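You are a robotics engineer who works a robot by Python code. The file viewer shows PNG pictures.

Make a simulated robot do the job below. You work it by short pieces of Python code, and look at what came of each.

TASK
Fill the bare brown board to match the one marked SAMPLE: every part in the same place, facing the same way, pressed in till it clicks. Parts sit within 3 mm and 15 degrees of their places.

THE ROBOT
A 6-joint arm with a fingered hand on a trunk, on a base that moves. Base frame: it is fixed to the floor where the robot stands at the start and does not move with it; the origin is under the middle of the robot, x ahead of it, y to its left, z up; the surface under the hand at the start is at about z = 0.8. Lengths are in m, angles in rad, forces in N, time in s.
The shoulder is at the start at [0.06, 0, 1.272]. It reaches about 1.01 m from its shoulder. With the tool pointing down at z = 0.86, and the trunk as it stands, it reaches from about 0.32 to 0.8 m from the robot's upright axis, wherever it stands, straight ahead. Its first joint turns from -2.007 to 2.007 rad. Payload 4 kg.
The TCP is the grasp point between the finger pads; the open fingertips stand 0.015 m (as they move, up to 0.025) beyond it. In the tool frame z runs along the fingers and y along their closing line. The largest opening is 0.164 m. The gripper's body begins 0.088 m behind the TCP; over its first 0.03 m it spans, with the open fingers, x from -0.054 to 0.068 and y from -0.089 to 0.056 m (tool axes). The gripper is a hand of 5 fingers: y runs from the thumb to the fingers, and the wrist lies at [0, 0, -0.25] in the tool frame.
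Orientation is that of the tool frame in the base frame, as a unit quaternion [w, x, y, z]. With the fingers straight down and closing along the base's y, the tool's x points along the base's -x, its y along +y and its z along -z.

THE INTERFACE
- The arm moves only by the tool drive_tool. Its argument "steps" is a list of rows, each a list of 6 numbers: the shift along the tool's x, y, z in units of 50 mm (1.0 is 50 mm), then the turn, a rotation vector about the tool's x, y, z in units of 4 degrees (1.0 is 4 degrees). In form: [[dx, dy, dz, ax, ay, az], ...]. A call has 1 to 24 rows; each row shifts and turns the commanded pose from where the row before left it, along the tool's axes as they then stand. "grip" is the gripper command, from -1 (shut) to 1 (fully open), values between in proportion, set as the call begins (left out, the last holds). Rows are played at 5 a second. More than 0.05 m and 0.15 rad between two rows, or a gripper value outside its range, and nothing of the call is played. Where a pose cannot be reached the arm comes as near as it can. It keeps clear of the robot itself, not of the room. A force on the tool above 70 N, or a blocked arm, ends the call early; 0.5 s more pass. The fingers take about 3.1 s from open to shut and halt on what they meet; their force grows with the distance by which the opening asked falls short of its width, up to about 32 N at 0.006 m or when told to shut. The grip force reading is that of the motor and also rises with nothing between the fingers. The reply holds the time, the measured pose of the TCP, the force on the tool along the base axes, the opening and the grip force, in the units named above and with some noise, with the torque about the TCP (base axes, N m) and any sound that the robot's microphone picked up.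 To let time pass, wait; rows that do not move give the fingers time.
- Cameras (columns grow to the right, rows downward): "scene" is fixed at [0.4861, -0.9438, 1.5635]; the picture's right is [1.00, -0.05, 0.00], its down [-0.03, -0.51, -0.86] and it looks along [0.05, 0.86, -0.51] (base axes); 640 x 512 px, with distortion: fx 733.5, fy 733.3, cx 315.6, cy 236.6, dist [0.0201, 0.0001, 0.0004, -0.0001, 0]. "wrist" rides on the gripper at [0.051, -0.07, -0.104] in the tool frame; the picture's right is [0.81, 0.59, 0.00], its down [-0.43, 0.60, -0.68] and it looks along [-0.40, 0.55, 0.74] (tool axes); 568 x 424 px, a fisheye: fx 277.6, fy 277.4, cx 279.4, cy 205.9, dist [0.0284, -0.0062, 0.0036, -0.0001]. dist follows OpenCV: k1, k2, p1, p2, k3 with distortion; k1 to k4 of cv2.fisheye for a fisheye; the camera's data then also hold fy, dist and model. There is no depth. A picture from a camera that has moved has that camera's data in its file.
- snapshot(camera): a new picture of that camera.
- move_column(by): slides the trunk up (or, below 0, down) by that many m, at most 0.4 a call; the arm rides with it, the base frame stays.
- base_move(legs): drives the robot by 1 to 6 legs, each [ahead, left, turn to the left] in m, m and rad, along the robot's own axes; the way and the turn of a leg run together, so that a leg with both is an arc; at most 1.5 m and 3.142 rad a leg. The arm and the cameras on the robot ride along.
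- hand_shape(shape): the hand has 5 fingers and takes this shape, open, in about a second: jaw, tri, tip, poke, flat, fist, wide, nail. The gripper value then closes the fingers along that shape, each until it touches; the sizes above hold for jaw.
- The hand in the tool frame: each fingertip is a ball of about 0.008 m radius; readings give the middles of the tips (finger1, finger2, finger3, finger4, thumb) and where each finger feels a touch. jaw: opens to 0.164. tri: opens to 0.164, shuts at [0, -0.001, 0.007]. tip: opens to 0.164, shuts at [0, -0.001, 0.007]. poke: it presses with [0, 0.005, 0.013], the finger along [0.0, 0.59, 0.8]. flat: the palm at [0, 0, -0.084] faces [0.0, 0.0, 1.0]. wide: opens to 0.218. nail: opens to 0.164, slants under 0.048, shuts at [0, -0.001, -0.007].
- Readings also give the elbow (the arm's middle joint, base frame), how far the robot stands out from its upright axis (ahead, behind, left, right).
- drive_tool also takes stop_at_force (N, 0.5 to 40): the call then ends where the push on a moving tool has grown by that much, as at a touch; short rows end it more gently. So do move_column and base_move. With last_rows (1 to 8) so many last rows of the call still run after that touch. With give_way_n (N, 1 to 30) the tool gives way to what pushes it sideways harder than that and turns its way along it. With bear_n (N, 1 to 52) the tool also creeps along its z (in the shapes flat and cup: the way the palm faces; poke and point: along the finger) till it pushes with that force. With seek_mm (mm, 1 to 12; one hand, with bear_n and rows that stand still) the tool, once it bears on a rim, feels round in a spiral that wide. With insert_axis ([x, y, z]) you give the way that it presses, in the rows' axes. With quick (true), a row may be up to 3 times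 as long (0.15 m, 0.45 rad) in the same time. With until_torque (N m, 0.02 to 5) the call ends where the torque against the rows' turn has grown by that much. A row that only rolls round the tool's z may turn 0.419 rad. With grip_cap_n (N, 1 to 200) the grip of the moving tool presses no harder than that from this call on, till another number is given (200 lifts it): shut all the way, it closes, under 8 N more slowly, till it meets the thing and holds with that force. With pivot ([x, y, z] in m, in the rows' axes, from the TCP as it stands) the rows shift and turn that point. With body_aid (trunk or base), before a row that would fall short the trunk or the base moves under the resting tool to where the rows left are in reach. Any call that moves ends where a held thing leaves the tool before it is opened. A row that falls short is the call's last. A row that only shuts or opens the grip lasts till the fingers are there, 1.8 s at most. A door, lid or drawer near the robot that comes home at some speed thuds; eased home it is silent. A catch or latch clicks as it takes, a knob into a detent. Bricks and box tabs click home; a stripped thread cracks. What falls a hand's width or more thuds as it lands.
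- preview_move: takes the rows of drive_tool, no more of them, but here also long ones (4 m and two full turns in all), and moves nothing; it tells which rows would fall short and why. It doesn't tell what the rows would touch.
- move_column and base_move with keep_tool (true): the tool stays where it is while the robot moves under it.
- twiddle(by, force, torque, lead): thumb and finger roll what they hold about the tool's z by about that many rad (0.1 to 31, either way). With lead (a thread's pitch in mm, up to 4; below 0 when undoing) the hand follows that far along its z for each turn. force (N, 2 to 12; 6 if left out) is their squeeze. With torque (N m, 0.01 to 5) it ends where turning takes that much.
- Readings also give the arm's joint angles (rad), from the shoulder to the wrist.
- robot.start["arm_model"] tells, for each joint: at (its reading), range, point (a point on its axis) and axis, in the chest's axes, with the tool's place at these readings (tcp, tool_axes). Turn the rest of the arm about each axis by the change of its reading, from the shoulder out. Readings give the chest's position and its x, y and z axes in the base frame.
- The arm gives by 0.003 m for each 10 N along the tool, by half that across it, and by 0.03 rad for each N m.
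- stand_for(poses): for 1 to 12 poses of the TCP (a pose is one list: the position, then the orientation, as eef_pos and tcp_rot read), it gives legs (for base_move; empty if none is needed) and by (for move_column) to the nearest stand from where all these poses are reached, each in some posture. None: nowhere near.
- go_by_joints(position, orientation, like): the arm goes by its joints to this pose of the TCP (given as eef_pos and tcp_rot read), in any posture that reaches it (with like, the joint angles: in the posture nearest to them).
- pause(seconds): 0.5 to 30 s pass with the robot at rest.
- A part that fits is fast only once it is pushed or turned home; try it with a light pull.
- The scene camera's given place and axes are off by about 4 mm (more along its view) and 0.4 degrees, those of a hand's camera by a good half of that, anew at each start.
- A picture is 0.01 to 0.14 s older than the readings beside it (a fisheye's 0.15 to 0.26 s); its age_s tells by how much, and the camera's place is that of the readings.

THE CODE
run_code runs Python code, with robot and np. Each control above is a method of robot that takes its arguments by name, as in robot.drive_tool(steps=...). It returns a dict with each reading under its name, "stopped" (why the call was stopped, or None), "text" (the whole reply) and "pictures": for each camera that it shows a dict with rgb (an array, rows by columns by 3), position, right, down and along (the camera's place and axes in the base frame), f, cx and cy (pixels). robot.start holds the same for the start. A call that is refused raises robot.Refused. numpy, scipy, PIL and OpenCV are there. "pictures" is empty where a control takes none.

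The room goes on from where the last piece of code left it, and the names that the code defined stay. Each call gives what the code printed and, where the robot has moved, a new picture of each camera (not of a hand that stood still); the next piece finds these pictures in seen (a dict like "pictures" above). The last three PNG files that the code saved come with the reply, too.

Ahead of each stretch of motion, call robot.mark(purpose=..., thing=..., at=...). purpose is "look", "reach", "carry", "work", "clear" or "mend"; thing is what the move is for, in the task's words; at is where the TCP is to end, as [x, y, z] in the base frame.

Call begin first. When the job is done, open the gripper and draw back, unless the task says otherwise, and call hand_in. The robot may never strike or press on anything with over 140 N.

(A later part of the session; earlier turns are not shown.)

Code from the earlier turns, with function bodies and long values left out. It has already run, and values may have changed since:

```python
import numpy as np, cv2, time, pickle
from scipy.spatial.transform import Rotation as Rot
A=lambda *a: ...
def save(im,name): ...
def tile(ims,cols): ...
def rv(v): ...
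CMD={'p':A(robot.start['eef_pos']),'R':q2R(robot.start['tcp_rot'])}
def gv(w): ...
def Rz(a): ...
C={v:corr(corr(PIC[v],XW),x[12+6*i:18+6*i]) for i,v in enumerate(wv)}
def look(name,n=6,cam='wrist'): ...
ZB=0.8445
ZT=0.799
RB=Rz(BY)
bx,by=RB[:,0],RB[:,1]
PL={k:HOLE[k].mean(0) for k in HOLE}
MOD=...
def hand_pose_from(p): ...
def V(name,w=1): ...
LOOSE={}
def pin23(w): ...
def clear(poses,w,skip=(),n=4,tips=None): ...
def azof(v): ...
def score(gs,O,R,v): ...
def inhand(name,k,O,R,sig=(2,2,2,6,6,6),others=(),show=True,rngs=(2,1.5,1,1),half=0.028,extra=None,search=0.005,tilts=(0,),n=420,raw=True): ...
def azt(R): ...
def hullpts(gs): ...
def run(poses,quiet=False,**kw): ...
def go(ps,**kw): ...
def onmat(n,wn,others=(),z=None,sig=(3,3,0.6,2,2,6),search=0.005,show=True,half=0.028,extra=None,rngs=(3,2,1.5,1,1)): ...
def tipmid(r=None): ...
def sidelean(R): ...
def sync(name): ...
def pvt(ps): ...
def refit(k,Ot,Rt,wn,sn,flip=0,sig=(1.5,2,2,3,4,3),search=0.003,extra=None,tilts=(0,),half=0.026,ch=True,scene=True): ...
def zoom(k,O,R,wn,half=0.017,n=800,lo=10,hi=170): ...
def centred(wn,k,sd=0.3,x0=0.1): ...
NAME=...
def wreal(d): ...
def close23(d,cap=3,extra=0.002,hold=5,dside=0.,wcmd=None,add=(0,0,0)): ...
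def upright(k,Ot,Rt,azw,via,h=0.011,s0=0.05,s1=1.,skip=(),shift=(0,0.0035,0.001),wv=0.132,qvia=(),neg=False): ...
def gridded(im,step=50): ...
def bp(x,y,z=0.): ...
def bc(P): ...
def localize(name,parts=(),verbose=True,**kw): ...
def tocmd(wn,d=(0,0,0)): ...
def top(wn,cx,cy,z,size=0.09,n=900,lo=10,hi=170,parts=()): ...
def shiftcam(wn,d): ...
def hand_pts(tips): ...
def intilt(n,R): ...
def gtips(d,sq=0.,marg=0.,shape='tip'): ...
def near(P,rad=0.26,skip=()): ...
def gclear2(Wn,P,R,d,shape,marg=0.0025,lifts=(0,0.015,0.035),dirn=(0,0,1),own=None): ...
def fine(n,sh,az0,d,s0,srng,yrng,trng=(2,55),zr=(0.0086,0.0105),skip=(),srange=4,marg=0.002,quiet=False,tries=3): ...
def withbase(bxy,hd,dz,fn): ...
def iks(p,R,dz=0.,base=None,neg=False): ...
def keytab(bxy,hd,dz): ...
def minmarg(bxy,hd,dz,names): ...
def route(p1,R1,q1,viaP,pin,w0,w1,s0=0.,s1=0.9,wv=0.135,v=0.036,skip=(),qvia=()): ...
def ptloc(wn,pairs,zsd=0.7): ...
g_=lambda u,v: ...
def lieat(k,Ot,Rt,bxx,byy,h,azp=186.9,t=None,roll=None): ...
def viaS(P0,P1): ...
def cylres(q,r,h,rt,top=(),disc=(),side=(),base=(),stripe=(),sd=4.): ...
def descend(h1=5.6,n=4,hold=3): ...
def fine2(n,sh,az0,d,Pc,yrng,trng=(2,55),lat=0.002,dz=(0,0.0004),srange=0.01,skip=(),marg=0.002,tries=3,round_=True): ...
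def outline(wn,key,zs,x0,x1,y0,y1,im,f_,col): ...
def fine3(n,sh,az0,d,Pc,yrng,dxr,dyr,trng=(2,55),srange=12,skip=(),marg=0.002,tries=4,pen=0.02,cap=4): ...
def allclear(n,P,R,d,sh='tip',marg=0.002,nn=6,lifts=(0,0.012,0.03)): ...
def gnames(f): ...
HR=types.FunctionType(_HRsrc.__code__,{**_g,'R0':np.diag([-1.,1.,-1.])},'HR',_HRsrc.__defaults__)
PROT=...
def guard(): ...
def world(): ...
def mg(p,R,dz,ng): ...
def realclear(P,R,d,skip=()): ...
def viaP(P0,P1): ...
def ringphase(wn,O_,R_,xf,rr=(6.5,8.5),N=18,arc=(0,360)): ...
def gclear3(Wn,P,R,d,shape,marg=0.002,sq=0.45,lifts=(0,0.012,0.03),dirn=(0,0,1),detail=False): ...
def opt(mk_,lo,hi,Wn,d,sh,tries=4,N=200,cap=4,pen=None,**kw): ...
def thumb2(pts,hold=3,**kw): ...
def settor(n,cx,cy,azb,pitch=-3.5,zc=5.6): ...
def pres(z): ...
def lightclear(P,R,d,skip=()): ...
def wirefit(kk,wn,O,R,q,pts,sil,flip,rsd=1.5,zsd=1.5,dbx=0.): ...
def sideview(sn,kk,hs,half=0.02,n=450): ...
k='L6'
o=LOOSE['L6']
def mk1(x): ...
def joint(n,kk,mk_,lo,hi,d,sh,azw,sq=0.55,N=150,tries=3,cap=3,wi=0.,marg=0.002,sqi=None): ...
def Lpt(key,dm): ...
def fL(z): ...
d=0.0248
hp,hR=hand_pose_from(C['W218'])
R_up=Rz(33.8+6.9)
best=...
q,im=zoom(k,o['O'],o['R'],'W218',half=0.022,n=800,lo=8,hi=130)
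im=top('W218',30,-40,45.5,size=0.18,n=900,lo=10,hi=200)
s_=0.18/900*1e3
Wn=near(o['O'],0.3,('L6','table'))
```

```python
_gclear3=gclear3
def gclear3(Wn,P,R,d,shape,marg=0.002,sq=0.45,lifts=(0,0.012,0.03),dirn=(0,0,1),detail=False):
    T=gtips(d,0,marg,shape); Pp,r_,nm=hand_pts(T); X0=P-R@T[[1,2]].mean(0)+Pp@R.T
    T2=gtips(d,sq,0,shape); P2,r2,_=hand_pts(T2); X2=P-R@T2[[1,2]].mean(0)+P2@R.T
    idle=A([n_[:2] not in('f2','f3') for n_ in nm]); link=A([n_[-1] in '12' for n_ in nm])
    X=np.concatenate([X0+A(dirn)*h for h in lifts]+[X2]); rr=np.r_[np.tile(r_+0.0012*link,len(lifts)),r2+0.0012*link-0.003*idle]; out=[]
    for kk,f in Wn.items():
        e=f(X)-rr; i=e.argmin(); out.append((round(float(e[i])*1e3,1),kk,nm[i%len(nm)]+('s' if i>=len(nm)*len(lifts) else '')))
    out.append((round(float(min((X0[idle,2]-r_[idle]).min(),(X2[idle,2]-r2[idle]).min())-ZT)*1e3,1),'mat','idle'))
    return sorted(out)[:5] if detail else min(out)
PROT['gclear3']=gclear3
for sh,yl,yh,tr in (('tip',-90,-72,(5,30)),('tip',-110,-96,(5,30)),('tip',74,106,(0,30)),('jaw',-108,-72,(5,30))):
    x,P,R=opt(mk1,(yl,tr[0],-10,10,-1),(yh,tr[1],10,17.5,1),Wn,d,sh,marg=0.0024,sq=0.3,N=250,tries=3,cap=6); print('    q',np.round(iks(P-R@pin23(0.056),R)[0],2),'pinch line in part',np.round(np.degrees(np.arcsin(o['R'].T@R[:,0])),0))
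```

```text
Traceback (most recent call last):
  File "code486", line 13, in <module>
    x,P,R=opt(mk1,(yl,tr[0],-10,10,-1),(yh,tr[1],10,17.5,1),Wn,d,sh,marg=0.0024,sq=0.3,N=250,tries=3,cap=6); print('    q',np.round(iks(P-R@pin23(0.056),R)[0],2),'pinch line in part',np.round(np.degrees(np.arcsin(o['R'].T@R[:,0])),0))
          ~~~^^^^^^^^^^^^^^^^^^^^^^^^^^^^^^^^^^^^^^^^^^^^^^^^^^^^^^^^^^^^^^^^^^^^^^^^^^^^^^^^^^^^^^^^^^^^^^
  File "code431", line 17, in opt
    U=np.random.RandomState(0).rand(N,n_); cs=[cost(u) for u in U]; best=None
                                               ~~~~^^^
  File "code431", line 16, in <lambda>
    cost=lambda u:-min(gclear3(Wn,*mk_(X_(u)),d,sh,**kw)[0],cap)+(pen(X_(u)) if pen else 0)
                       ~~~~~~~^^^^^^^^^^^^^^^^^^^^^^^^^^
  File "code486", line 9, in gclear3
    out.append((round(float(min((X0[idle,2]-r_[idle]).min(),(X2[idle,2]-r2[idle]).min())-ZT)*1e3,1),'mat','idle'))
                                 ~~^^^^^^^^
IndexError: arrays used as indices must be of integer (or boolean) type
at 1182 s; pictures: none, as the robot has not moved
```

```python
def gclear3(Wn,P,R,d,shape,marg=0.002,sq=0.45,lifts=(0,0.012,0.03),dirn=(0,0,1),detail=False):
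    T=gtips(d,0,marg,shape); Pp,r_,nm=hand_pts(T); X0=P-R@T[[1,2]].mean(0)+Pp@R.T
    T2=gtips(d,sq,0,shape); P2,r2,_=hand_pts(T2); X2=P-R@T2[[1,2]].mean(0)+P2@R.T
    idle=np.array([n_[:2] not in('f2','f3') for n_ in nm]); link=np.array([n_[-1] in '12' for n_ in nm])
    X=np.concatenate([X0+A(dirn)*h for h in lifts]+[X2]); rr=np.r_[np.tile(r_+0.0012*link,len(lifts)),r2+0.0012*link-0.003*idle]; out=[]
    for kk,f in Wn.items():
        e=f(X)-rr; i=e.argmin(); out.append((round(float(e[i])*1e3,1),kk,nm[i%len(nm)]+('s' if i>=len(nm)*len(lifts) else '')))
    out.append((round(float(min((X0[idle,2]-r_[idle]).min(),(X2[idle,2]-r2[idle]).min())-ZT)*1e3,1),'mat','idle'))
    return sorted(out)[:5] if detail else min(out)
PROT['gclear3']=gclear3; RES=[]
for sh,yl,yh,tr in (('tip',-90,-72,(5,30)),('tip',-110,-96,(5,30)),('tip',74,106,(0,30)),('jaw',-108,-72,(5,30))):
    x,P,R=opt(mk1,(yl,tr[0],-10,10,-1),(yh,tr[1],10,17.5,1),Wn,d,sh,marg=0.0024,sq=0.3,N=250,tries=3,cap=6); RES.append(x); print('    q',np.round(iks(P-R@pin23(0.056),R)[0],2),'pinch line in part',np.round(np.degrees(np.arcsin(o['R'].T@R[:,0])),0))
```

```text
tip [-79.2  16.6   6.3  17.5  -0.3] [121.2  37.6  19.4] [(0.3, 'bC2', 'f1.1'), (0.3, 'sF17', 'f3.1'), (0.4, 'sJ16', 'f3.2s'), (0.5, 'bC1', 'f1.1s'), (1.8, 'board', 'th.0')]
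    q [ 0.1   1.11  0.    1.17  0.06  1.17 -0.21] pinch line in part [-10.  80.  -0.]
tip [-106.4   29.4  -10.    17.5    0.1] [121.5  37.8  19.2] [(-2.2, 'board', 'f1.0s'), (-2.2, 'sF17', 'f3.2s'), (6.2, 'bQ3', 'th.1'), (7.2, 'sJ16', 'f3.2s'), (7.3, 'bC1', 'f1.1')]
    q [ 0.05  1.36  0.    0.72 -0.01  1.6   0.28] pinch line in part [15. 74. -4.]
tip [88.8 15.   3.7 17.5 -0.5] [121.1  37.5  19.5] [(-0.4, 'board', 'f3.2s'), (-0.4, 'sample', 'th.n'), (-0.3, 'sC13', 'f1.0'), (-0.1, 'stand', 'f1.0'), (2.8, 'sJ16', 'th.0')]
    q [ 0.03  0.9   0.    1.58 -0.21  0.41 -2.88] pinch line in part [ -4. -84.   4.]
jaw [-94.5  30.   -5.1  17.5   0.5] [121.8  38.   19. ] [(-1.6, 'sF17', 'f3.1'), (-1.3, 'board', 'f1.1'), (-1.3, 'sJ16', 'f3.2s'), (4.1, 'sample', 'f3.1s'), (4.9, 'stand', 'f3.1s')]
    q [ 0.05  1.34  0.    0.75 -0.03  1.58  0.1 ] pinch line in part [ 5. 83. -5.]
at 1182 s; pictures: none, as the robot has not moved
```

```python
guard(); wo=0.0578; pin=pin23(wo); Pg,Rg=mk1(RES[0]); Ra=CMD['R']; Pa=CMD['p']+Ra@pin; print(bc(Pa),bc(Pg)); ps=[]
for u,v,h_ in ((0.15,0.05,32),(0.5,0.35,35),(0.85,0.75,34),(1,1,30),(1,1,25.5)):
    R_=Ra@rv(Rot.from_matrix(Ra.T@Rg).as_rotvec()*v); P_=Pa+(Pg-Pa)*u; P_[2]=ZT+h_/1e3; ps.append((P_-R_@pin,R_))
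ps2=[(Pg+A(0,0,h_/1e3)-Rg@pin,Rg) for h_ in (4,2,0.5,-0.3)]
c=clear(ps,wo,n=5); print(c); print(clear(ps2,wo,n=6),pvt(ps+ps2))
if c[0][0]>1:
    robot.mark(purpose='mend',thing=NAME[k],at=list(ps2[-1][0])); r=run(ps+[ps[-1]],grip=gv(wo))
    look('W219',8); hp,hR=hand_pose_from(C['W219']); print('hand-cmd',np.round((hp-CMD['p'])*1e3,1)); O_keep,R_keep=o['O'].copy(),o['R'].copy()
    ims=onmat('L6','W219',sig=(2,2,1,0.7,0.7,0.7),search=0.002,half=0.024); shiftcam('W219',O_keep-o['O']); o['O'],o['R']=O_keep,R_keep
    hp,hR=hand_pose_from(C['W219']); print('hand-cmd',np.round((hp-CMD['p'])*1e3,1),'tips in part',np.round((hp+A(r['fingertips'])[[1,2]]@hR.T-o['O'])@o['R']*1e3,1).tolist())
```

```text
[113.4  33.   27.1] [121.2  37.6  19.4]
[(1.3, 'L6', 'f3.0', 4), (2.5, 'board', 'th.0', 4), (4.8, 'bC2', 'f1.1', 4), (5.6, 'sF17', 'f3.1', 4), (5.8, 'bC1', 'f1.1', 4)]
[(0.9, 'L6', 'f3.0', 1), (1.3, 'bC2', 'f1.1', 3), (1.3, 'sF17', 'f3.1', 3), (1.6, 'board', 'th.0', 3), (3.2, 'bC1', 'f1.1', 3), (4.9, 'sJ16', 'f3.2', 3)] every row is in reach
t 1183.7 p [0.5534 0.2919 0.8402] err [ 1.1 -0.7  0.5] rot [-0.2 -0.2 -0.2] F [-0.4, 0.7, 0.6] w 0.0575 gf 0.1   
hand-cmd [1.  0.1 0.4]
L6 centre [0.5661 0.3117 0.8113] moved [ 0.1 -0.3 -0.2] az 37.0 pitch 62.7 roll 1.7 score 0.57
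hand-cmd [0.9 0.5 0.6] tips in part [[-5.4, 21.5, 23.6], [1.2, -21.5, 24.5]]
at 1184 s; pictures: scene, wrist, a.png
```

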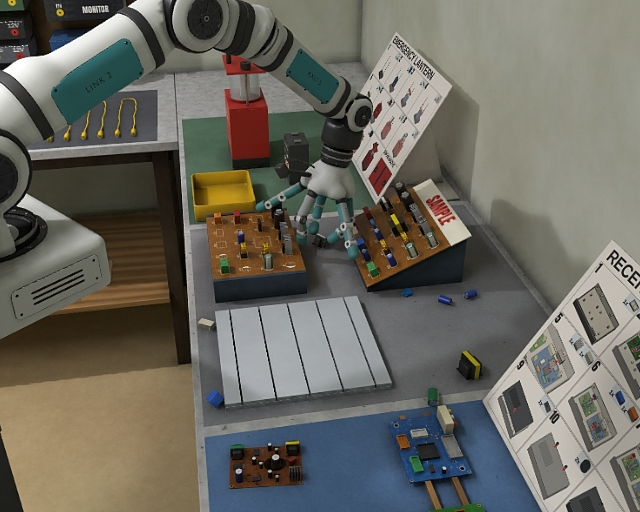

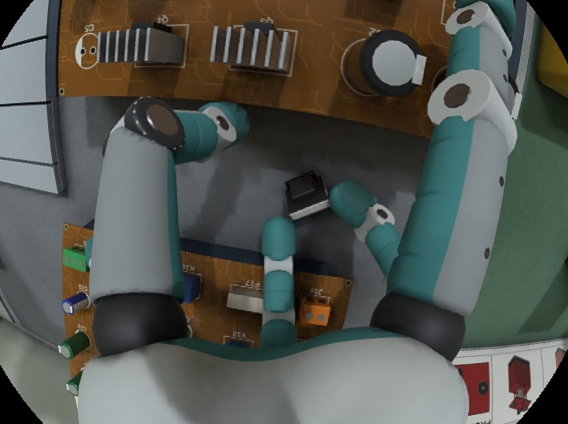

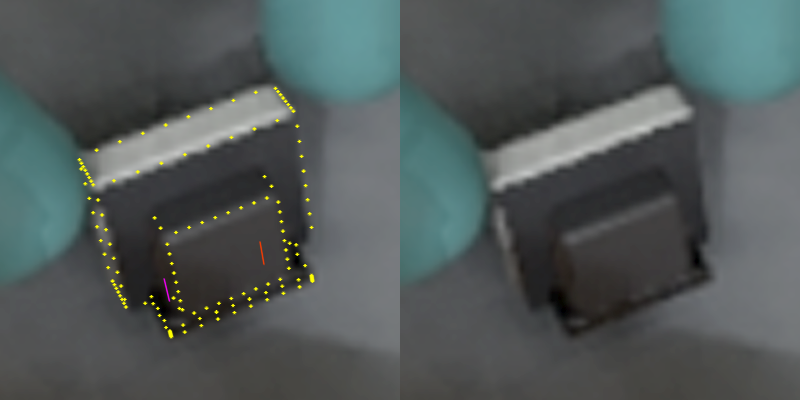

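```python
guard(); sync('W219'); pin=tipmid(); Rc=CMD['R']; Pa=CMD['p']+Rc@pin; Pt=o['O']+o['R'][:,2]*0.0162-o['R'][:,0]*0.0002
ps=[(Pa+(Pt-Pa)*u-Rc@pin,Rc) for u in (0.35,0.68,0.9,1)]; print(bc(Pa),bc(Pt),clear(ps,wo,n=6))
robot.mark(purpose='reach',thing=NAME[k],at=list(ps[-1][0])); r=run(ps+[ps[-1]]*2,stop_at_force=4)
look('W220',8); hp,hR=hand_pose_from(C['W220'])
ims=onmat('L6','W220',sig=(2,2,1,0.7,0.7,0.7),search=0.002,half=0.024); shiftcam('W220',O_keep-o['O']); o['O'],o['R']=O_keep,R_keep
hp,hR=hand_pose_from(C['W220']); print('hand-cmd',np.round((hp-CMD['p'])*1e3,1),'tips in part',np.round((hp+A(r['fingertips'])[[1,2]]@hR.T-o['O'])@o['R']*1e3,1).tolist())
```

```text
[122.4  38.3  26.2] [120.8  37.3  18.2] [(0.1, 'bC2', 'f1.1', 3), (0.7, 'board', 'th.0', 3), (0.8, 'L6', 'f2.0', 3), (0.8, 'sF17', 'f3.1', 3), (3.7, 'bC1', 'f1.1', 3), (5.1, 'sJ16', 'f3.2', 3)]
t 1185.1 p [0.5519 0.2899 0.8307] err [ 0.1 -2.  -1.6] rot [-0.2 -0.2 -0.2] F [-0.18, -0.2, 0.32] w 0.0575 gf 0.1   
L6 centre [0.5639 0.3123 0.8121] moved [-2.1  0.3  0.5] az 37.1 pitch 62.9 roll 1.6 score 0.55
hand-cmd [-0.1 -0.2 -0.9] tips in part [[-3.2, 21.2, 14.7], [3.3, -21.8, 15.7]]
at 1185 s; pictures: scene, wrist, a.png
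```

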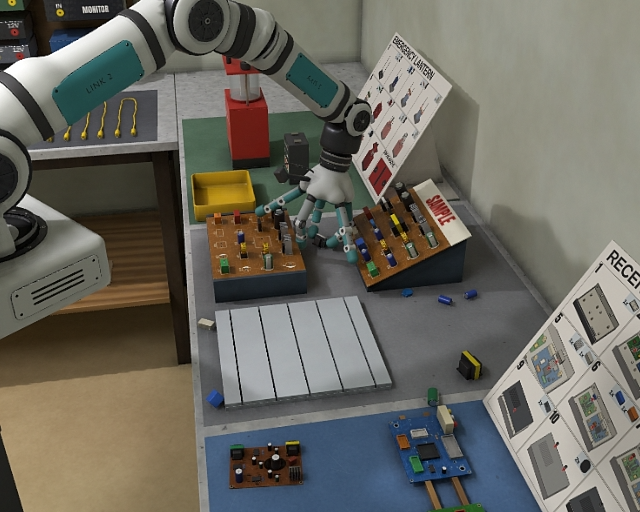

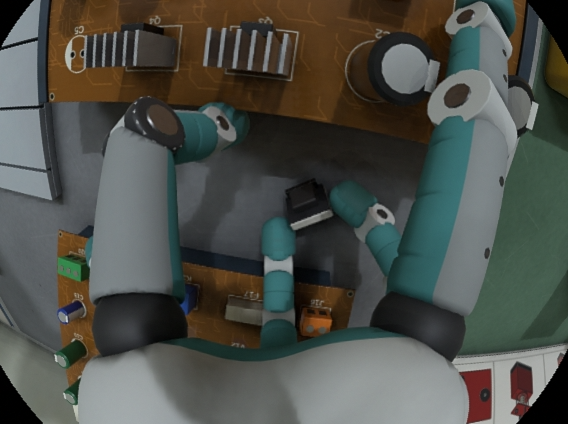

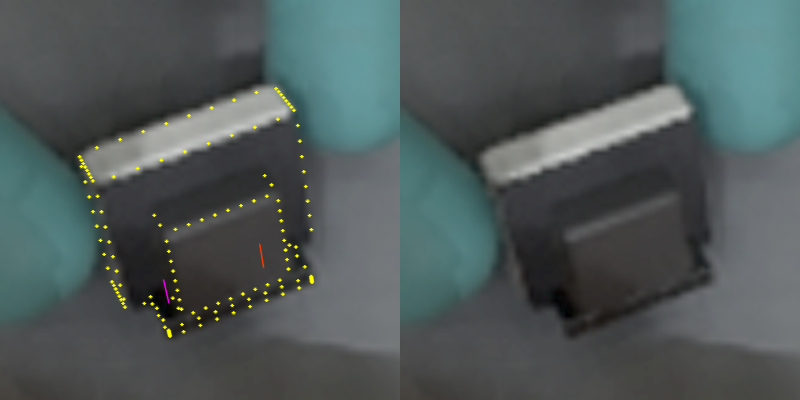

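```python
guard(); sync('W220'); robot.mark(purpose='reach',thing=NAME[k],at=list(CMD['p']))
r=close23(d,2.2,extra=0.0008,add=A(0,0,0.0006)); T_=A(r['fingertips']); print(np.round(T_*1e3,1).tolist())
look('W221',8); tocmd('W221'); hp,hR=hand_pose_from(C['W221'])
ims=onmat('L6','W221',sig=(2,2,1.0,6,6,5),search=0.002,half=0.024); print(bc(o['O']),np.round(RB.T@o['R'],3)); print('tips in part',np.round((hp+T_[[1,2]]@hR.T-o['O'])@o['R']*1e3,1).tolist())
```

```text
t 1186.8 p [0.5546 0.2949 0.8319] err [ 0.1 -0.3  1.2] rot [-0.2 -0.2 -0.2] F [-0.3, 0.2, -0.2] w 0.0371 gf 1.7   {2: [12.9, 20.2, 6.1], 3: [-11.3, 22.5, 7.2]}
  tips [[18.0, 20.9, 6.6], [-18.3, 22.9, 7.8], [0.1, -22.6, 6.1]]
[[106.7, -35.9, -5.4], [18.0, 20.9, 6.6], [-18.3, 22.9, 7.8], [-105.4, -34.6, -3.8], [0.1, -22.6, 6.1]]
moved [-0.6 -0.4 -0.1] [-0.  0.  0.]
L6 centre [0.5651 0.3088 0.8114] moved [-0.9 -3.1 -0.2] az 35.8 pitch 62.1 roll 4.1 score 0.56
[113.1  30.8   3.6] [[ 0.691 -0.596  0.41 ]
 [ 0.556  0.8    0.226]
 [-0.463  0.072  0.884]]
tips in part [[-4.2, 18.8, 16.2], [1.4, -17.1, 16.0]]
at 1187 s; pictures: scene, wrist, a.png
```

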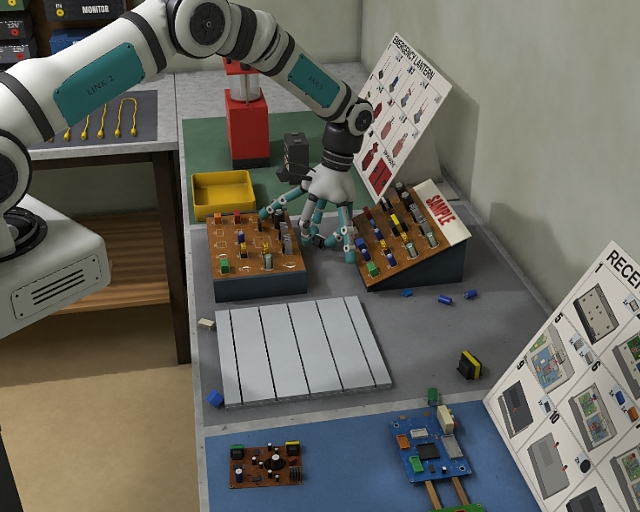

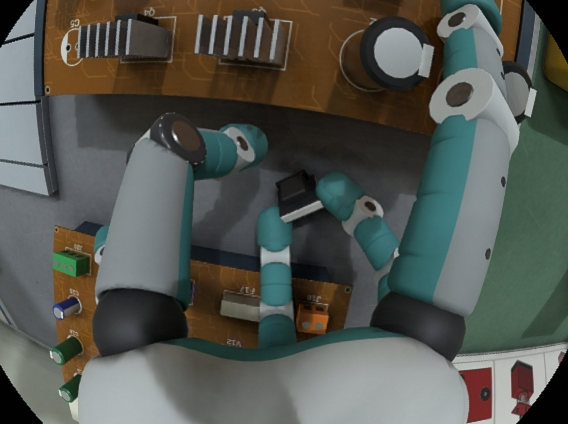

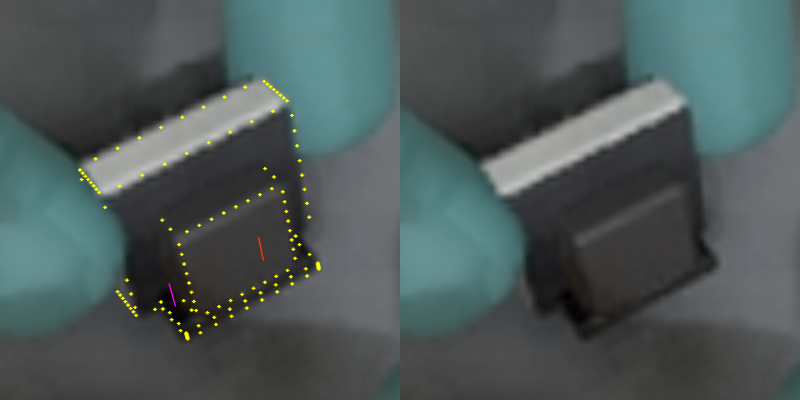

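```python
guard(); Ot,Rt=hR.T@(o['O']-hp),hR.T@o['R']; sync('W221'); held=LOOSE.pop('L6'); d=0.0232
Wb={j:f for j,f in near(bp(-60,20,60),0.3,('table',)).items() if j[0]=='b' and j[1]!='l'}
def mkF(x,t=41):
    return bp(x[0],x[1],45.5+18.5),HR(x[2]+6.9,t,0)
for t in (38,41,43):
    x,P,R=opt(lambda x:mkF(x,t),(-85,-30,-35),(-45,70,45),Wb,0.0245,'tip',marg=0.002,sq=0.4,N=300,tries=3,cap=5,pen=lambda x:0.01*abs(x[2]-10)); print('   q',np.round(iks(P-R@pin23(0.056),R)[0],2))
for t in (11,14,17):
  for az_ in (0,5,10):
    print(t,az_,gclear3(Wb,PL['L6']+A(0,0,0.0165),HR(az_+6.9,t,-2),0.024,'tip',sq=0.7,detail=True)[:3])
```

```text
tip [-85.    8.9  10. ] [-85.    8.9  64. ] [(6.6, 'bC13', 'f3.1s'), (9.1, 'bL14', 'f3.1'), (10.3, 'board', 'f2.n'), (19.0, 'bC11', 'f2.2s'), (25.8, 'bL9', 'f3.2s')]
   q [-0.    0.83  0.    1.68  0.31  1.24  0.29]
tip [-85.    5.3  10. ] [-85.    5.3  64. ] [(5.3, 'bL14', 'f3.1'), (8.1, 'bC13', 'f3.1s'), (10.5, 'board', 'f2.ns'), (20.0, 'bC11', 'f2.2s'), (21.8, 'bL9', 'f3.2s')]
   q [0.01 0.86 0.   1.65 0.32 1.3  0.28]
tip [-85.    6.6  10. ] [-85.    6.6  64. ] [(5.6, 'bL14', 'f3.1'), (6.2, 'bC13', 'f3.1s'), (10.5, 'board', 'f2.0'), (17.7, 'bC11', 'f2.2s'), (21.4, 'bL9', 'f3.2s')]
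   q [0.02 0.89 0.   1.62 0.32 1.34 0.28]
11 0 [(1.6, 'bD7', 'f3.0'), (3.0, 'bC2', 'f3.1s'), (3.7, 'bC11', 'th.0s')]
11 5 [(2.1, 'bC2', 'f3.1s'), (2.3, 'bD7', 'f3.0'), (3.6, 'bC11', 'th.0s')]
11 10 [(2.0, 'bC2', 'f3.1s'), (3.3, 'bD7', 'f3.0'), (3.4, 'bC11', 'th.ns')]
14 0 [(1.1, 'bC2', 'f3.1s'), (1.6, 'bD7', 'f3.0'), (5.9, 'bC11', 'th.ns')]
14 5 [(0.3, 'bC2', 'f3.1s'), (2.3, 'bD7', 'f3.0'), (5.8, 'bC11', 'th.ns')]
14 10 [(0.5, 'bC2', 'f3.1s'), (3.4, 'bD7', 'f3.0'), (5.5, 'bC11', 'th.ns')]
17 0 [(-0.8, 'bC2', 'f3.1s'), (1.6, 'bD7', 'f3.0'), (7.0, 'board', 'f2.n')]
17 5 [(-1.5, 'bC2', 'f3.1s'), (2.3, 'bD7', 'f3.0'), (7.0, 'board', 'f2.n')]
17 10 [(-0.8, 'bC2', 'f3.1s'), (3.5, 'bD7', 'f3.0'), (4.6, 'bC1', 'f3.1s')]
at 1187 s; pictures: none, as the robot has not moved
```

```python
guard(); pin=tipmid(); LEAN=25
def leanpose(Ot,Rt,P,azb,lean,h):
    Rp=Rz(azb+6.9); Rp=rv(Rp[:,1]*np.radians(lean))@Rp; O_=P-Rp[:,2]*0.016; O_[2]=ZB+0.004*np.cos(np.radians(lean))+0.0004+h; R_=Rp@Rt.T; return O_-R_@Ot,R_,O_,Rp
p1,R1,O1,Rp1=leanpose(Ot,Rt,bp(-82,9),10,LEAN,0.008); q1,m=iks(p1,R1); print(np.round(azt(R1),1),sidelean(R1),np.round(q1,2),m)
P0=CMD['p']+CMD['R']@pin; P1=p1+R1@pin
ps=route(p1,R1,q1,[(0.14,P0+A(0,0,0.04)),(0.32,bp(108,33,106)),(0.55,bp(35,20,122)),(0.78,bp(-55,10,104)),(0.92,P1+A(0,0,0.010))],pin,0.037,0.037,s0=0.18,s1=0.9,v=0.03)
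H=np.r_[hullpts(MOD[k]['g']),[[0,s_*MOD[k]['pitch']/2e3,-0.004] for s_ in (-1,1)]]@Rt.T+Ot; Wd=world()
print(sorted((round(float(min(f(pp_+H@RR.T).min() for pp_,RR in ps[1:])*1e3),1),kk) for kk,f in Wd.items())[:4])
print(clear(ps[:3],0.037,n=3,tips=T_))
```

```text
[22.3 14.7] 1.4447128585962208 [-0.09  0.6   0.    1.99  0.2   0.78  0.32] 0.5794820527677467
12 rows every row is in reach [(-1.7, 'bC2', 'f1.1', 0), (2.4, 'bC1', 'f1.1', 0), (7.9, 'board', 'f1.0', 0), (10.4, 'sF17', 'f3.1', 0)]
[(7.8, 'board'), (19.8, 'bC13'), (25.8, 'bC2'), (26.5, 'bQ3')]
[(0.8, 'bC2', 'f1.1', 0), (3.1, 'bC1', 'f1.1', 0), (9.5, 'sF17', 'f3.1', 0)]
at 1187 s; pictures: scene, wrist
```

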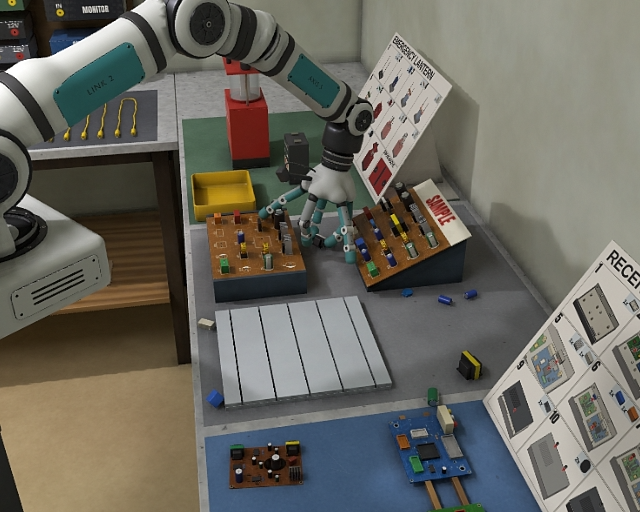

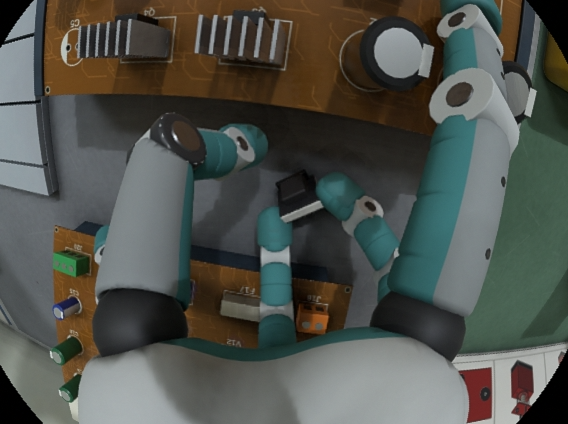

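```python
robot.mark(purpose='carry',thing=NAME[k],at=list(p1))
r=run([(0.6*CMD['p']+0.4*ps[0][0]+bx*0.0005,CMD['R']),ps[0],ps[1]])
if r.get('touch') and r['touch'][1] and r['touch'][2]:
    r=go(ps[2:]+[ps[-1]],grip_cap_n=3.0)
    look('W222',6); hp,hR=hand_pose_from(C['W222']); print(localize('W222',[(k,hp+hR@Ot,hR@Rt)])); hp,hR=hand_pose_from(C['W222']); print('hand-cmd',np.round((hp-CMD['p'])*1e3,1))
    O,R,Ot2,Rt2=inhand('W222',k,hp+hR@Ot,hR@Rt,sig=(2,2,1.5,5,5,5),search=0.003)
    print('base',bc(O),np.round(RB.T@R,3),'tips in part',np.round((A(r['fingertips'])[[1,2]]-Ot2)@Rt2*1e3,1).tolist())
```

```text
t 1187.9 p [0.5529 0.2943 0.8668] err [-1.3 -0.7  0.8] rot [ 0.1  0.1 -0.1] F [0.3, 1.0, -0.9] w 0.0371 gf 2.1   {2: [12.6, 21.0, 5.3], 3: [-11.6, 22.7, 7.1]}
t 1190.4 p [0.3502 0.2532 0.8835] err [-0.8 -0.8 -0.7] rot [-0.3 -0.3  0.1] F [0.0, 0.9, 0.0] w 0.0358 gf 2.8   {2: [12.3, 20.0, 6.7], 3: [-11.3, 22.1, 6.8]}
  q [-0.089, 0.595, 0.0, 1.995, 0.192, 0.775, 0.328]
localize n 3 ['C19', 'F17', 'T8'] shift mm [-0.61  1.13  1.28] rot mrad [-6.7  0.   1.3] px med 0.02 max 0.03 
True
hand-cmd [-0.6  0.7  1.5]
fit [-0.33 -0.21  0.45  1.    0.51 -1.05] sd [0.32 0.16 0.65 0.6  0.98 1.02] n [131]
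 score 0.64 base [0.3629 0.2597 0.8585] axis [0.4073 0.1149 0.9061] yaz 105.6 | tool: base [-0.5 19.7 23.1] axis [-0.035   0.1835 -0.9825]
base [-89.5   8.6  59.5] [[ 0.896 -0.152  0.418]
 [ 0.137  0.988  0.065]
 [-0.423 -0.001  0.906]] tips in part [[-4.6, 19.2, 16.0], [1.1, -17.8, 16.3]]
at 1190 s; pictures: scene, wrist, a.png
```

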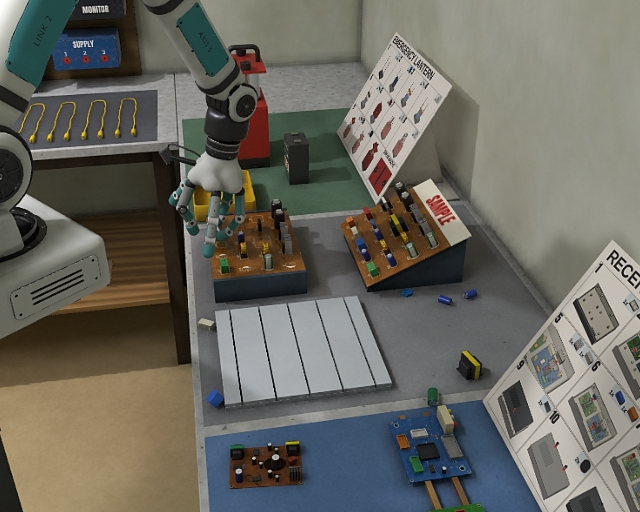

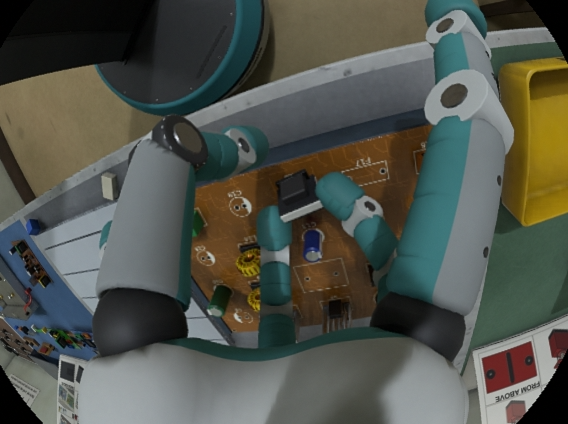

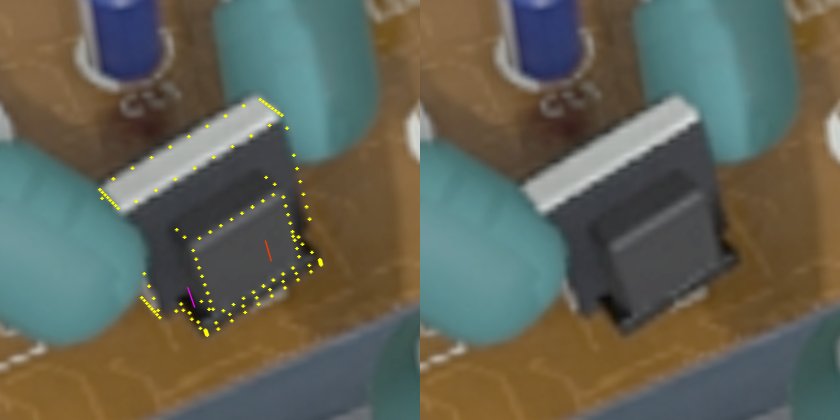

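```python
guard(); sync('W222'); Ot,Rt=Ot2,Rt2; wo=wreal(0.0248+0.0055); p0=CMD['p'].copy(); Rc=CMD['R']
ps=[(p0-A(0,0,0.0095*s_),Rc) for s_ in (0.4,0.75,0.93,1)]
robot.mark(purpose='carry',thing=NAME[k],at=list(ps[-1][0])); r=run(ps+[ps[-1]]*3); Fz=r['mean force'][2]
for i in range(2):
    if Fz<0.35: r=run([(CMD['p']-A(0,0,0.001),Rc)]*3); Fz=r['mean force'][2]
print(Fz,wo)
if Fz>=0.35:
    p0=CMD['p'].copy(); dd=-Rc[:,1]*(pin23(wo)[1]-tipmid()[1]); up_=min(Fz/1.5,1.2)
    ps=[(p0+dd*s_+A(0,0,up_*u_/1e3),Rc) for s_,u_ in ((0.25,0.4),(0.58,0.7),(0.9,1),(1,1))]
    robot.mark(purpose='clear',thing=NAME[k],at=list(ps[-1][0])); r=run(ps+[ps[-1]],grip=gv(wo))
    look('W223',10); O_=O.copy(); O_[2]=ZB+0.004; LOOSE['L6']=dict(k=k,O=O_,R=R); o=LOOSE['L6']
    print(localize('W223',[(k,O_,R)])); hp,hR=hand_pose_from(C['W223']); print('hand-cmd',np.round((hp-CMD['p'])*1e3,1)); sync('W223')
    onmat('L6','W223',sig=(2,2,0.6,3,3,5),search=0.003,half=0.024); print('base',bc(o['O']),np.round(RB.T@o['R'],3),'tips in part',np.round((hp+A(r['fingertips'])[[1,2]]@hR.T-o['O'])@o['R']*1e3,1).tolist())
```

```text
t 1191.8 p [0.3497 0.2535 0.8744] err [-0.7 -1.2 -1.8] rot [-0.2 -0.4  0. ] F [0.01, 0.01, -0.24] w 0.0358 gf 2.9   {2: [11.9, 20.4, 6.5], 3: [-12.4, 21.8, 6.5]}
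t 1192.5 p [0.3502 0.2543 0.8748] err [-0.2 -0.4 -0.4] rot [-0.2 -0.4  0. ] F [-0.52, 0.26, 0.65] w 0.0358 gf 3.1   {2: [12.6, 20.0, 6.1], 3: [-11.9, 22.9, 6.3]}
0.65 0.058004763525008496
t 1193.6 p [0.3432 0.2499 0.8765] err [ 0.7 -1.5 -1.4] rot [-0.1 -0.3  0.1] F [0.2, -0.4, -0.7] w 0.058 gf 0.1   
localize n 2 ['C19', 'F17'] shift mm [ 0.45 -0.02 -1.31] rot mrad [ 0.4  0.6 -0.6] px med 0.00 max 0.00 
True
hand-cmd [ 0.8  0.  -1.8]
L6 centre [0.3681 0.2617 0.8573] moved [ 1.2  0.9 -0.3] az 16.5 pitch 63.0 roll 0.8 score 0.66
base [-88.5   9.2  49.4] [[ 0.874 -0.192  0.447]
 [ 0.177  0.981  0.076]
 [-0.453  0.013  0.891]] tips in part [[-3.1, 22.4, 13.9], [0.2, -21.6, 14.7]]
at 1194 s; pictures: scene, wrist, a.png
```

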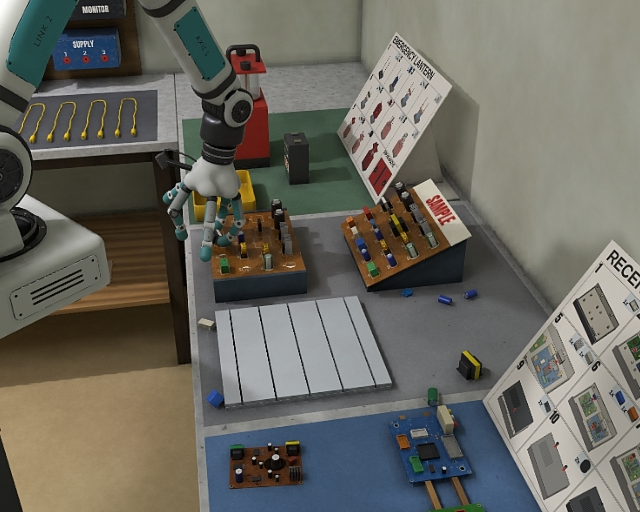

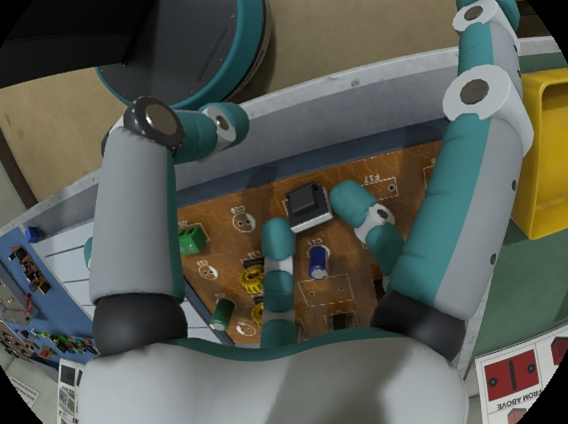

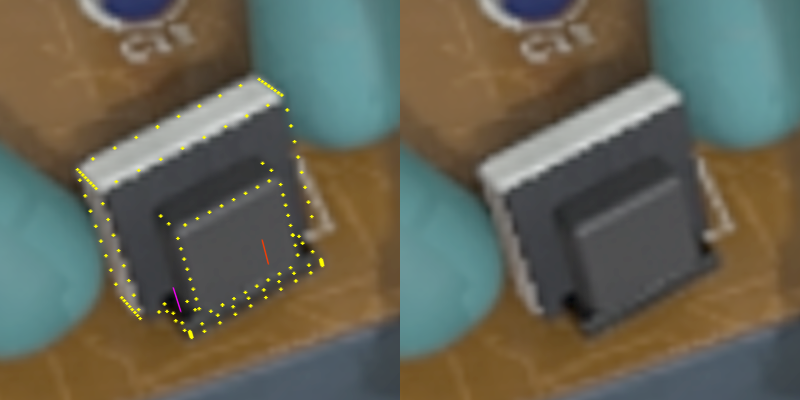

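```python
guard(); pin=pin23(wo); Rg=o['R']@HR(2.5,11,-2); Pg=o['O']+o['R'][:,2]*0.016; Ra=CMD['R']; Pa=CMD['p']+Ra@pin; ps=[]
for u,h_ in ((0.06,2.5),(0.28,5),(0.55,5.5),(0.8,5),(0.96,3),(1,1),(1,0)):
    R_=Ra@rv(Rot.from_matrix(Ra.T@Rg).as_rotvec()*u); ps.append((Pa+(Pg-Pa)*min(1,u*1.3)+o['R'][:,2]*h_/1e3-R_@pin,R_))
print(np.round(azt(Rg),1),clear(ps,wo,n=4),pvt(ps),np.round(iks(*ps[-1])[0],2))
robot.mark(purpose='reach',thing=NAME[k],at=list(ps[-1][0])); r=run(ps+[ps[-1]]*2)
look('W224',8); print(localize('W224',[(k,o['O'],o['R'])])); hp,hR=hand_pose_from(C['W224']); print('hand-cmd',np.round((hp-CMD['p'])*1e3,1)); sync('W224')
onmat('L6','W224',sig=(2,2,0.6,2,2,3),search=0.003,half=0.024); print('base',bc(o['O']),np.round(RB.T@o['R'],3),'tips in part',np.round((hp+A(r['fingertips'])[[1,2]]@hR.T-o['O'])@o['R']*1e3,1).tolist())
```

```text
[21.4 37.9] [(1.0, 'L6', 'f3.0', 0), (5.2, 'bC13', 'f3.1', 6), (9.8, 'board', 'f3.n', 6), (12.2, 'bL14', 'f3.1', 6)] every row is in reach [-0.01  0.85  0.    1.65  0.27  1.27  0.26]
t 1195.5 p [0.3516 0.2543 0.8882] err [-1.2 -1.   1.6] rot [-0.  -0.1  0.4] F [0.28, -0.1, 0.26] w 0.0581 gf 0.0   
localize n 5 ['C15', 'C19', 'F17', 'T8'] shift mm [-0.19 -0.29 -0.89] rot mrad [-1.6  1.4 -0.7] px med 0.08 max 0.13 
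True
hand-cmd [-0.5  0.5  0.3]
L6 centre [0.3677 0.2613 0.8566] moved [-0.4 -0.4 -0.6] az 15.9 pitch 63.7 roll 0.6 score 0.66
base [-88.9   8.9  48.7] [[ 0.882 -0.175  0.438]
 [ 0.161  0.984  0.069]
 [-0.443  0.01   0.897]] tips in part [[-1.4, 23.1, 16.2], [2.7, -21.0, 18.3]]
at 1196 s; pictures: scene, wrist, a.png
```

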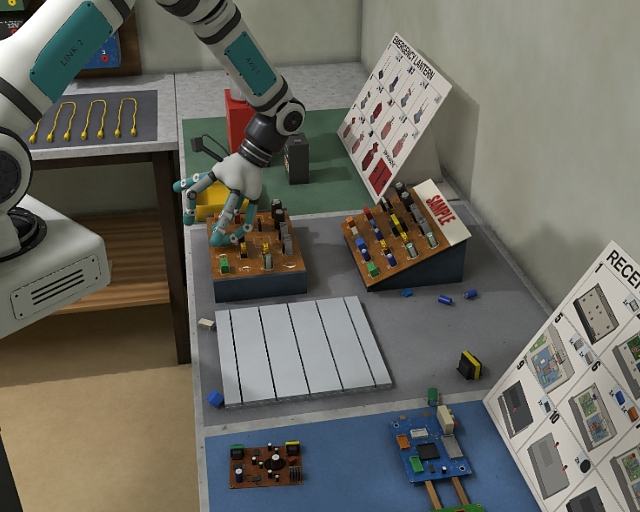

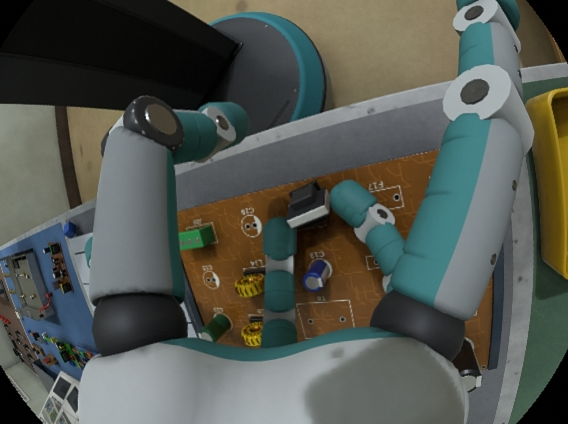

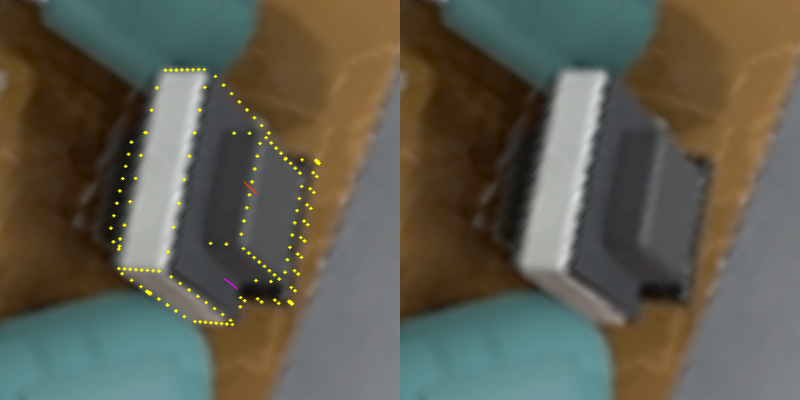

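```python
guard(); d=0.0232; robot.mark(purpose='reach',thing=NAME[k],at=list(CMD['p']))
r=close23(d,3.2,extra=0.0018,add=o['R']@A(-0.0002,-0.001,-0.0016)); T_=A(r['fingertips'])
look('W225',6); localize('W225',[(k,o['O'],o['R'])]); hp,hR=hand_pose_from(C['W225']); print('hand-cmd',np.round((hp-CMD['p'])*1e3,1)); sync('W225')
O,R,Ot,Rt=inhand('W225',k,o['O'],o['R'],sig=(2,2,1.5,5,5,5),search=0.003); print('tips in part',np.round((T_[[1,2]]-Ot)@Rt*1e3,1).tolist())
held=LOOSE.pop('L6')
def viaL(P0,P1): return [(0.15,P0+A(0,0,0.022)),(0.5,0.55*P0+0.45*P1+A(0,0,0.040)-bx*0.008),(0.85,P1+A(0,0,0.016)-bx*0.002)]
ps,flip,Ot2,ok=upright(k,Ot,Rt,6.9,viaL,h=0.011,s0=0.05,s1=0.85,shift=(0,0.0015,0.0005),neg=False,wv=0.1)
```

```text
t 1197.4 p [0.3558 0.2551 0.8825] err [-1.1 -1.6  1.4] rot [-0.  -0.1  0.4] F [0.9, 0.0, 0.0] w 0.0401 gf 2.9   {2: [12.6, 21.0, 6.1], 3: [-11.1, 20.9, 5.4]}
  tips [[18.8, 22.3, 5.7], [-16.8, 20.1, 5.8], [-0.4, -24.3, 5.7]]
localize n 5 ['C15', 'C19', 'F17', 'T8'] shift mm [ 0.54  0.36 -0.33] rot mrad [-0.5 -0.3 -1.2] px med 0.10 max 0.21 
hand-cmd [ 0.  -0.7  0.3]
fit [ 0.25  0.26 -0.6   0.12  1.48  0.48] sd [0.11 0.27 0.76 0.61 0.68 0.64] n [125]
 score 0.62 base [0.3615 0.2589 0.8475] axis [0.4488 0.1261 0.8848] yaz 107.4 | tool: base [ 1.  25.  23.5] axis [-0.0473 -0.1758 -0.9833]
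tips in part [[-0.7, 18.7, 17.1], [-0.7, -16.9, 19.1]]
flip 0 [10.5 10.1] side -2.7 [-0.12  0.81  0.    1.58  0.1   0.92  0.66] 0.49
8 rows, max 35 mm 0.10 rad clear [(5.1, 'bC13', 'f3.1', 0), (9.4, 'bC11', 'th.n', 7), (10.5, 'bD7', 'f3.0', 7)]
  at the end [(-4.0, 'bC11', 'th.0', 0), (4.2, 'bC2', 'f3.1', 0), (4.8, 'board', 'f2.n', 0)]
  part clear [(6.2, 'board'), (19.9, 'bC1'), (19.9, 'bD7')]
   every row is in reach
at 1201 s; pictures: scene, wrist, a.png
```

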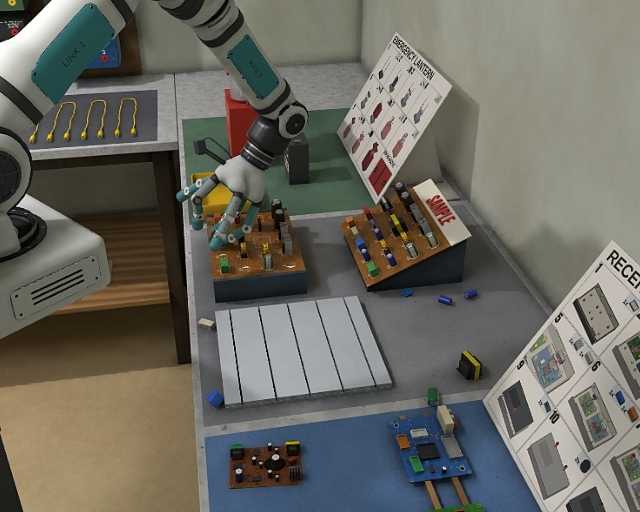

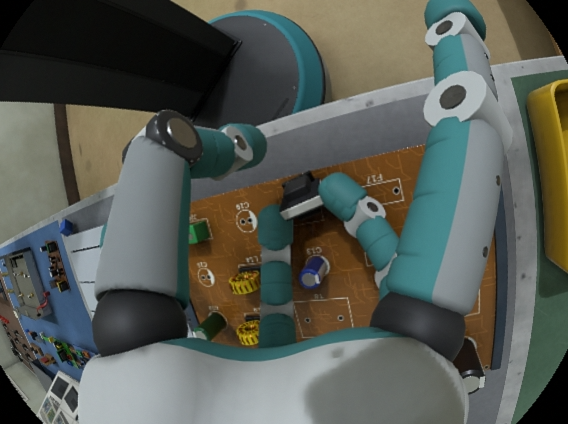

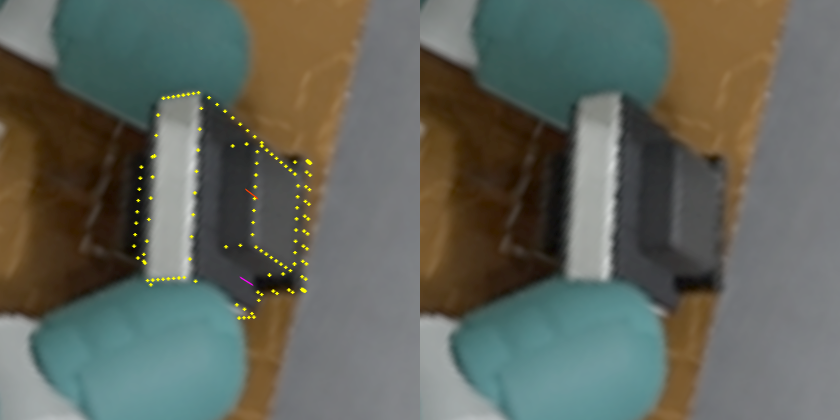

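```python
robot.mark(purpose='carry',thing=NAME[k],at=list(ps[-1][0])); r=go(ps+[ps[-1]],grip_cap_n=4.2)
look('W226',12); look('S108',8,'scene'); hp,hR=hand_pose_from(C['W226']); localize('W226',[(k,hp+hR@Ot2,hR@Rt)]); hp,hR=hand_pose_from(C['W226']); print('hand-cmd',np.round((hp-CMD['p'])*1e3,1))
O,R,Ot,Rt=refit(k,Ot2,Rt,'W226','S108',flip,extra=centred('W226',k,0.4),ch=False,scene=False); print('tips in part',np.round((A(r['fingertips'])[[1,2]]-Ot)@Rt*1e3,1).tolist())
q,im=zoom(k,O,R,'W226',half=0.02,n=900,lo=8,hi=130); save(tile([gridded(q['rgb'].copy()),im],2),'b.png')
```

```text
t 1203.7 p [0.4224 0.3486 0.8823] err [-0.4 -1.5 -0. ] rot [-0.  -0.   0.1] F [0.3, 0.3, 0.0] w 0.038 gf 4.7   {2: [13.2, 21.1, 7.1], 3: [-11.1, 19.9, 5.8]}
  q [-0.122, 0.798, 0.0, 1.599, 0.105, 0.911, 0.658]
localize n 2 ['F17', 'T8'] shift mm [ 0.43 -0.03 -0.5 ] rot mrad [ 0.6  1.4 -0.9] px med 0.00 max 0.00 
hand-cmd [0.6 0.5 0.2]
fit [ 0.2  -0.02  0.17  0.23  2.56 -0.1 ] sd [0.35 0.24 0.62 0.71 0.84 0.75] n [117]
 score 0.48 base [0.4414 0.3536 0.8556] axis [0.0457 0.0006 0.999 ] yaz 96.9 | tool: base [ 0.9 22.7 23.2] axis [-0.0542 -0.132  -0.9898]
off mm [-0.2  0.4 11.1] pins [-0.4  0.4  6.1] rot deg [0.3 2.6 0. ]
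tips in part [[-0.3, 18.7, 16.1], [-1.2, -17.3, 18.8]]
at 1210 s; pictures: scene, wrist, a.png, b.png
```

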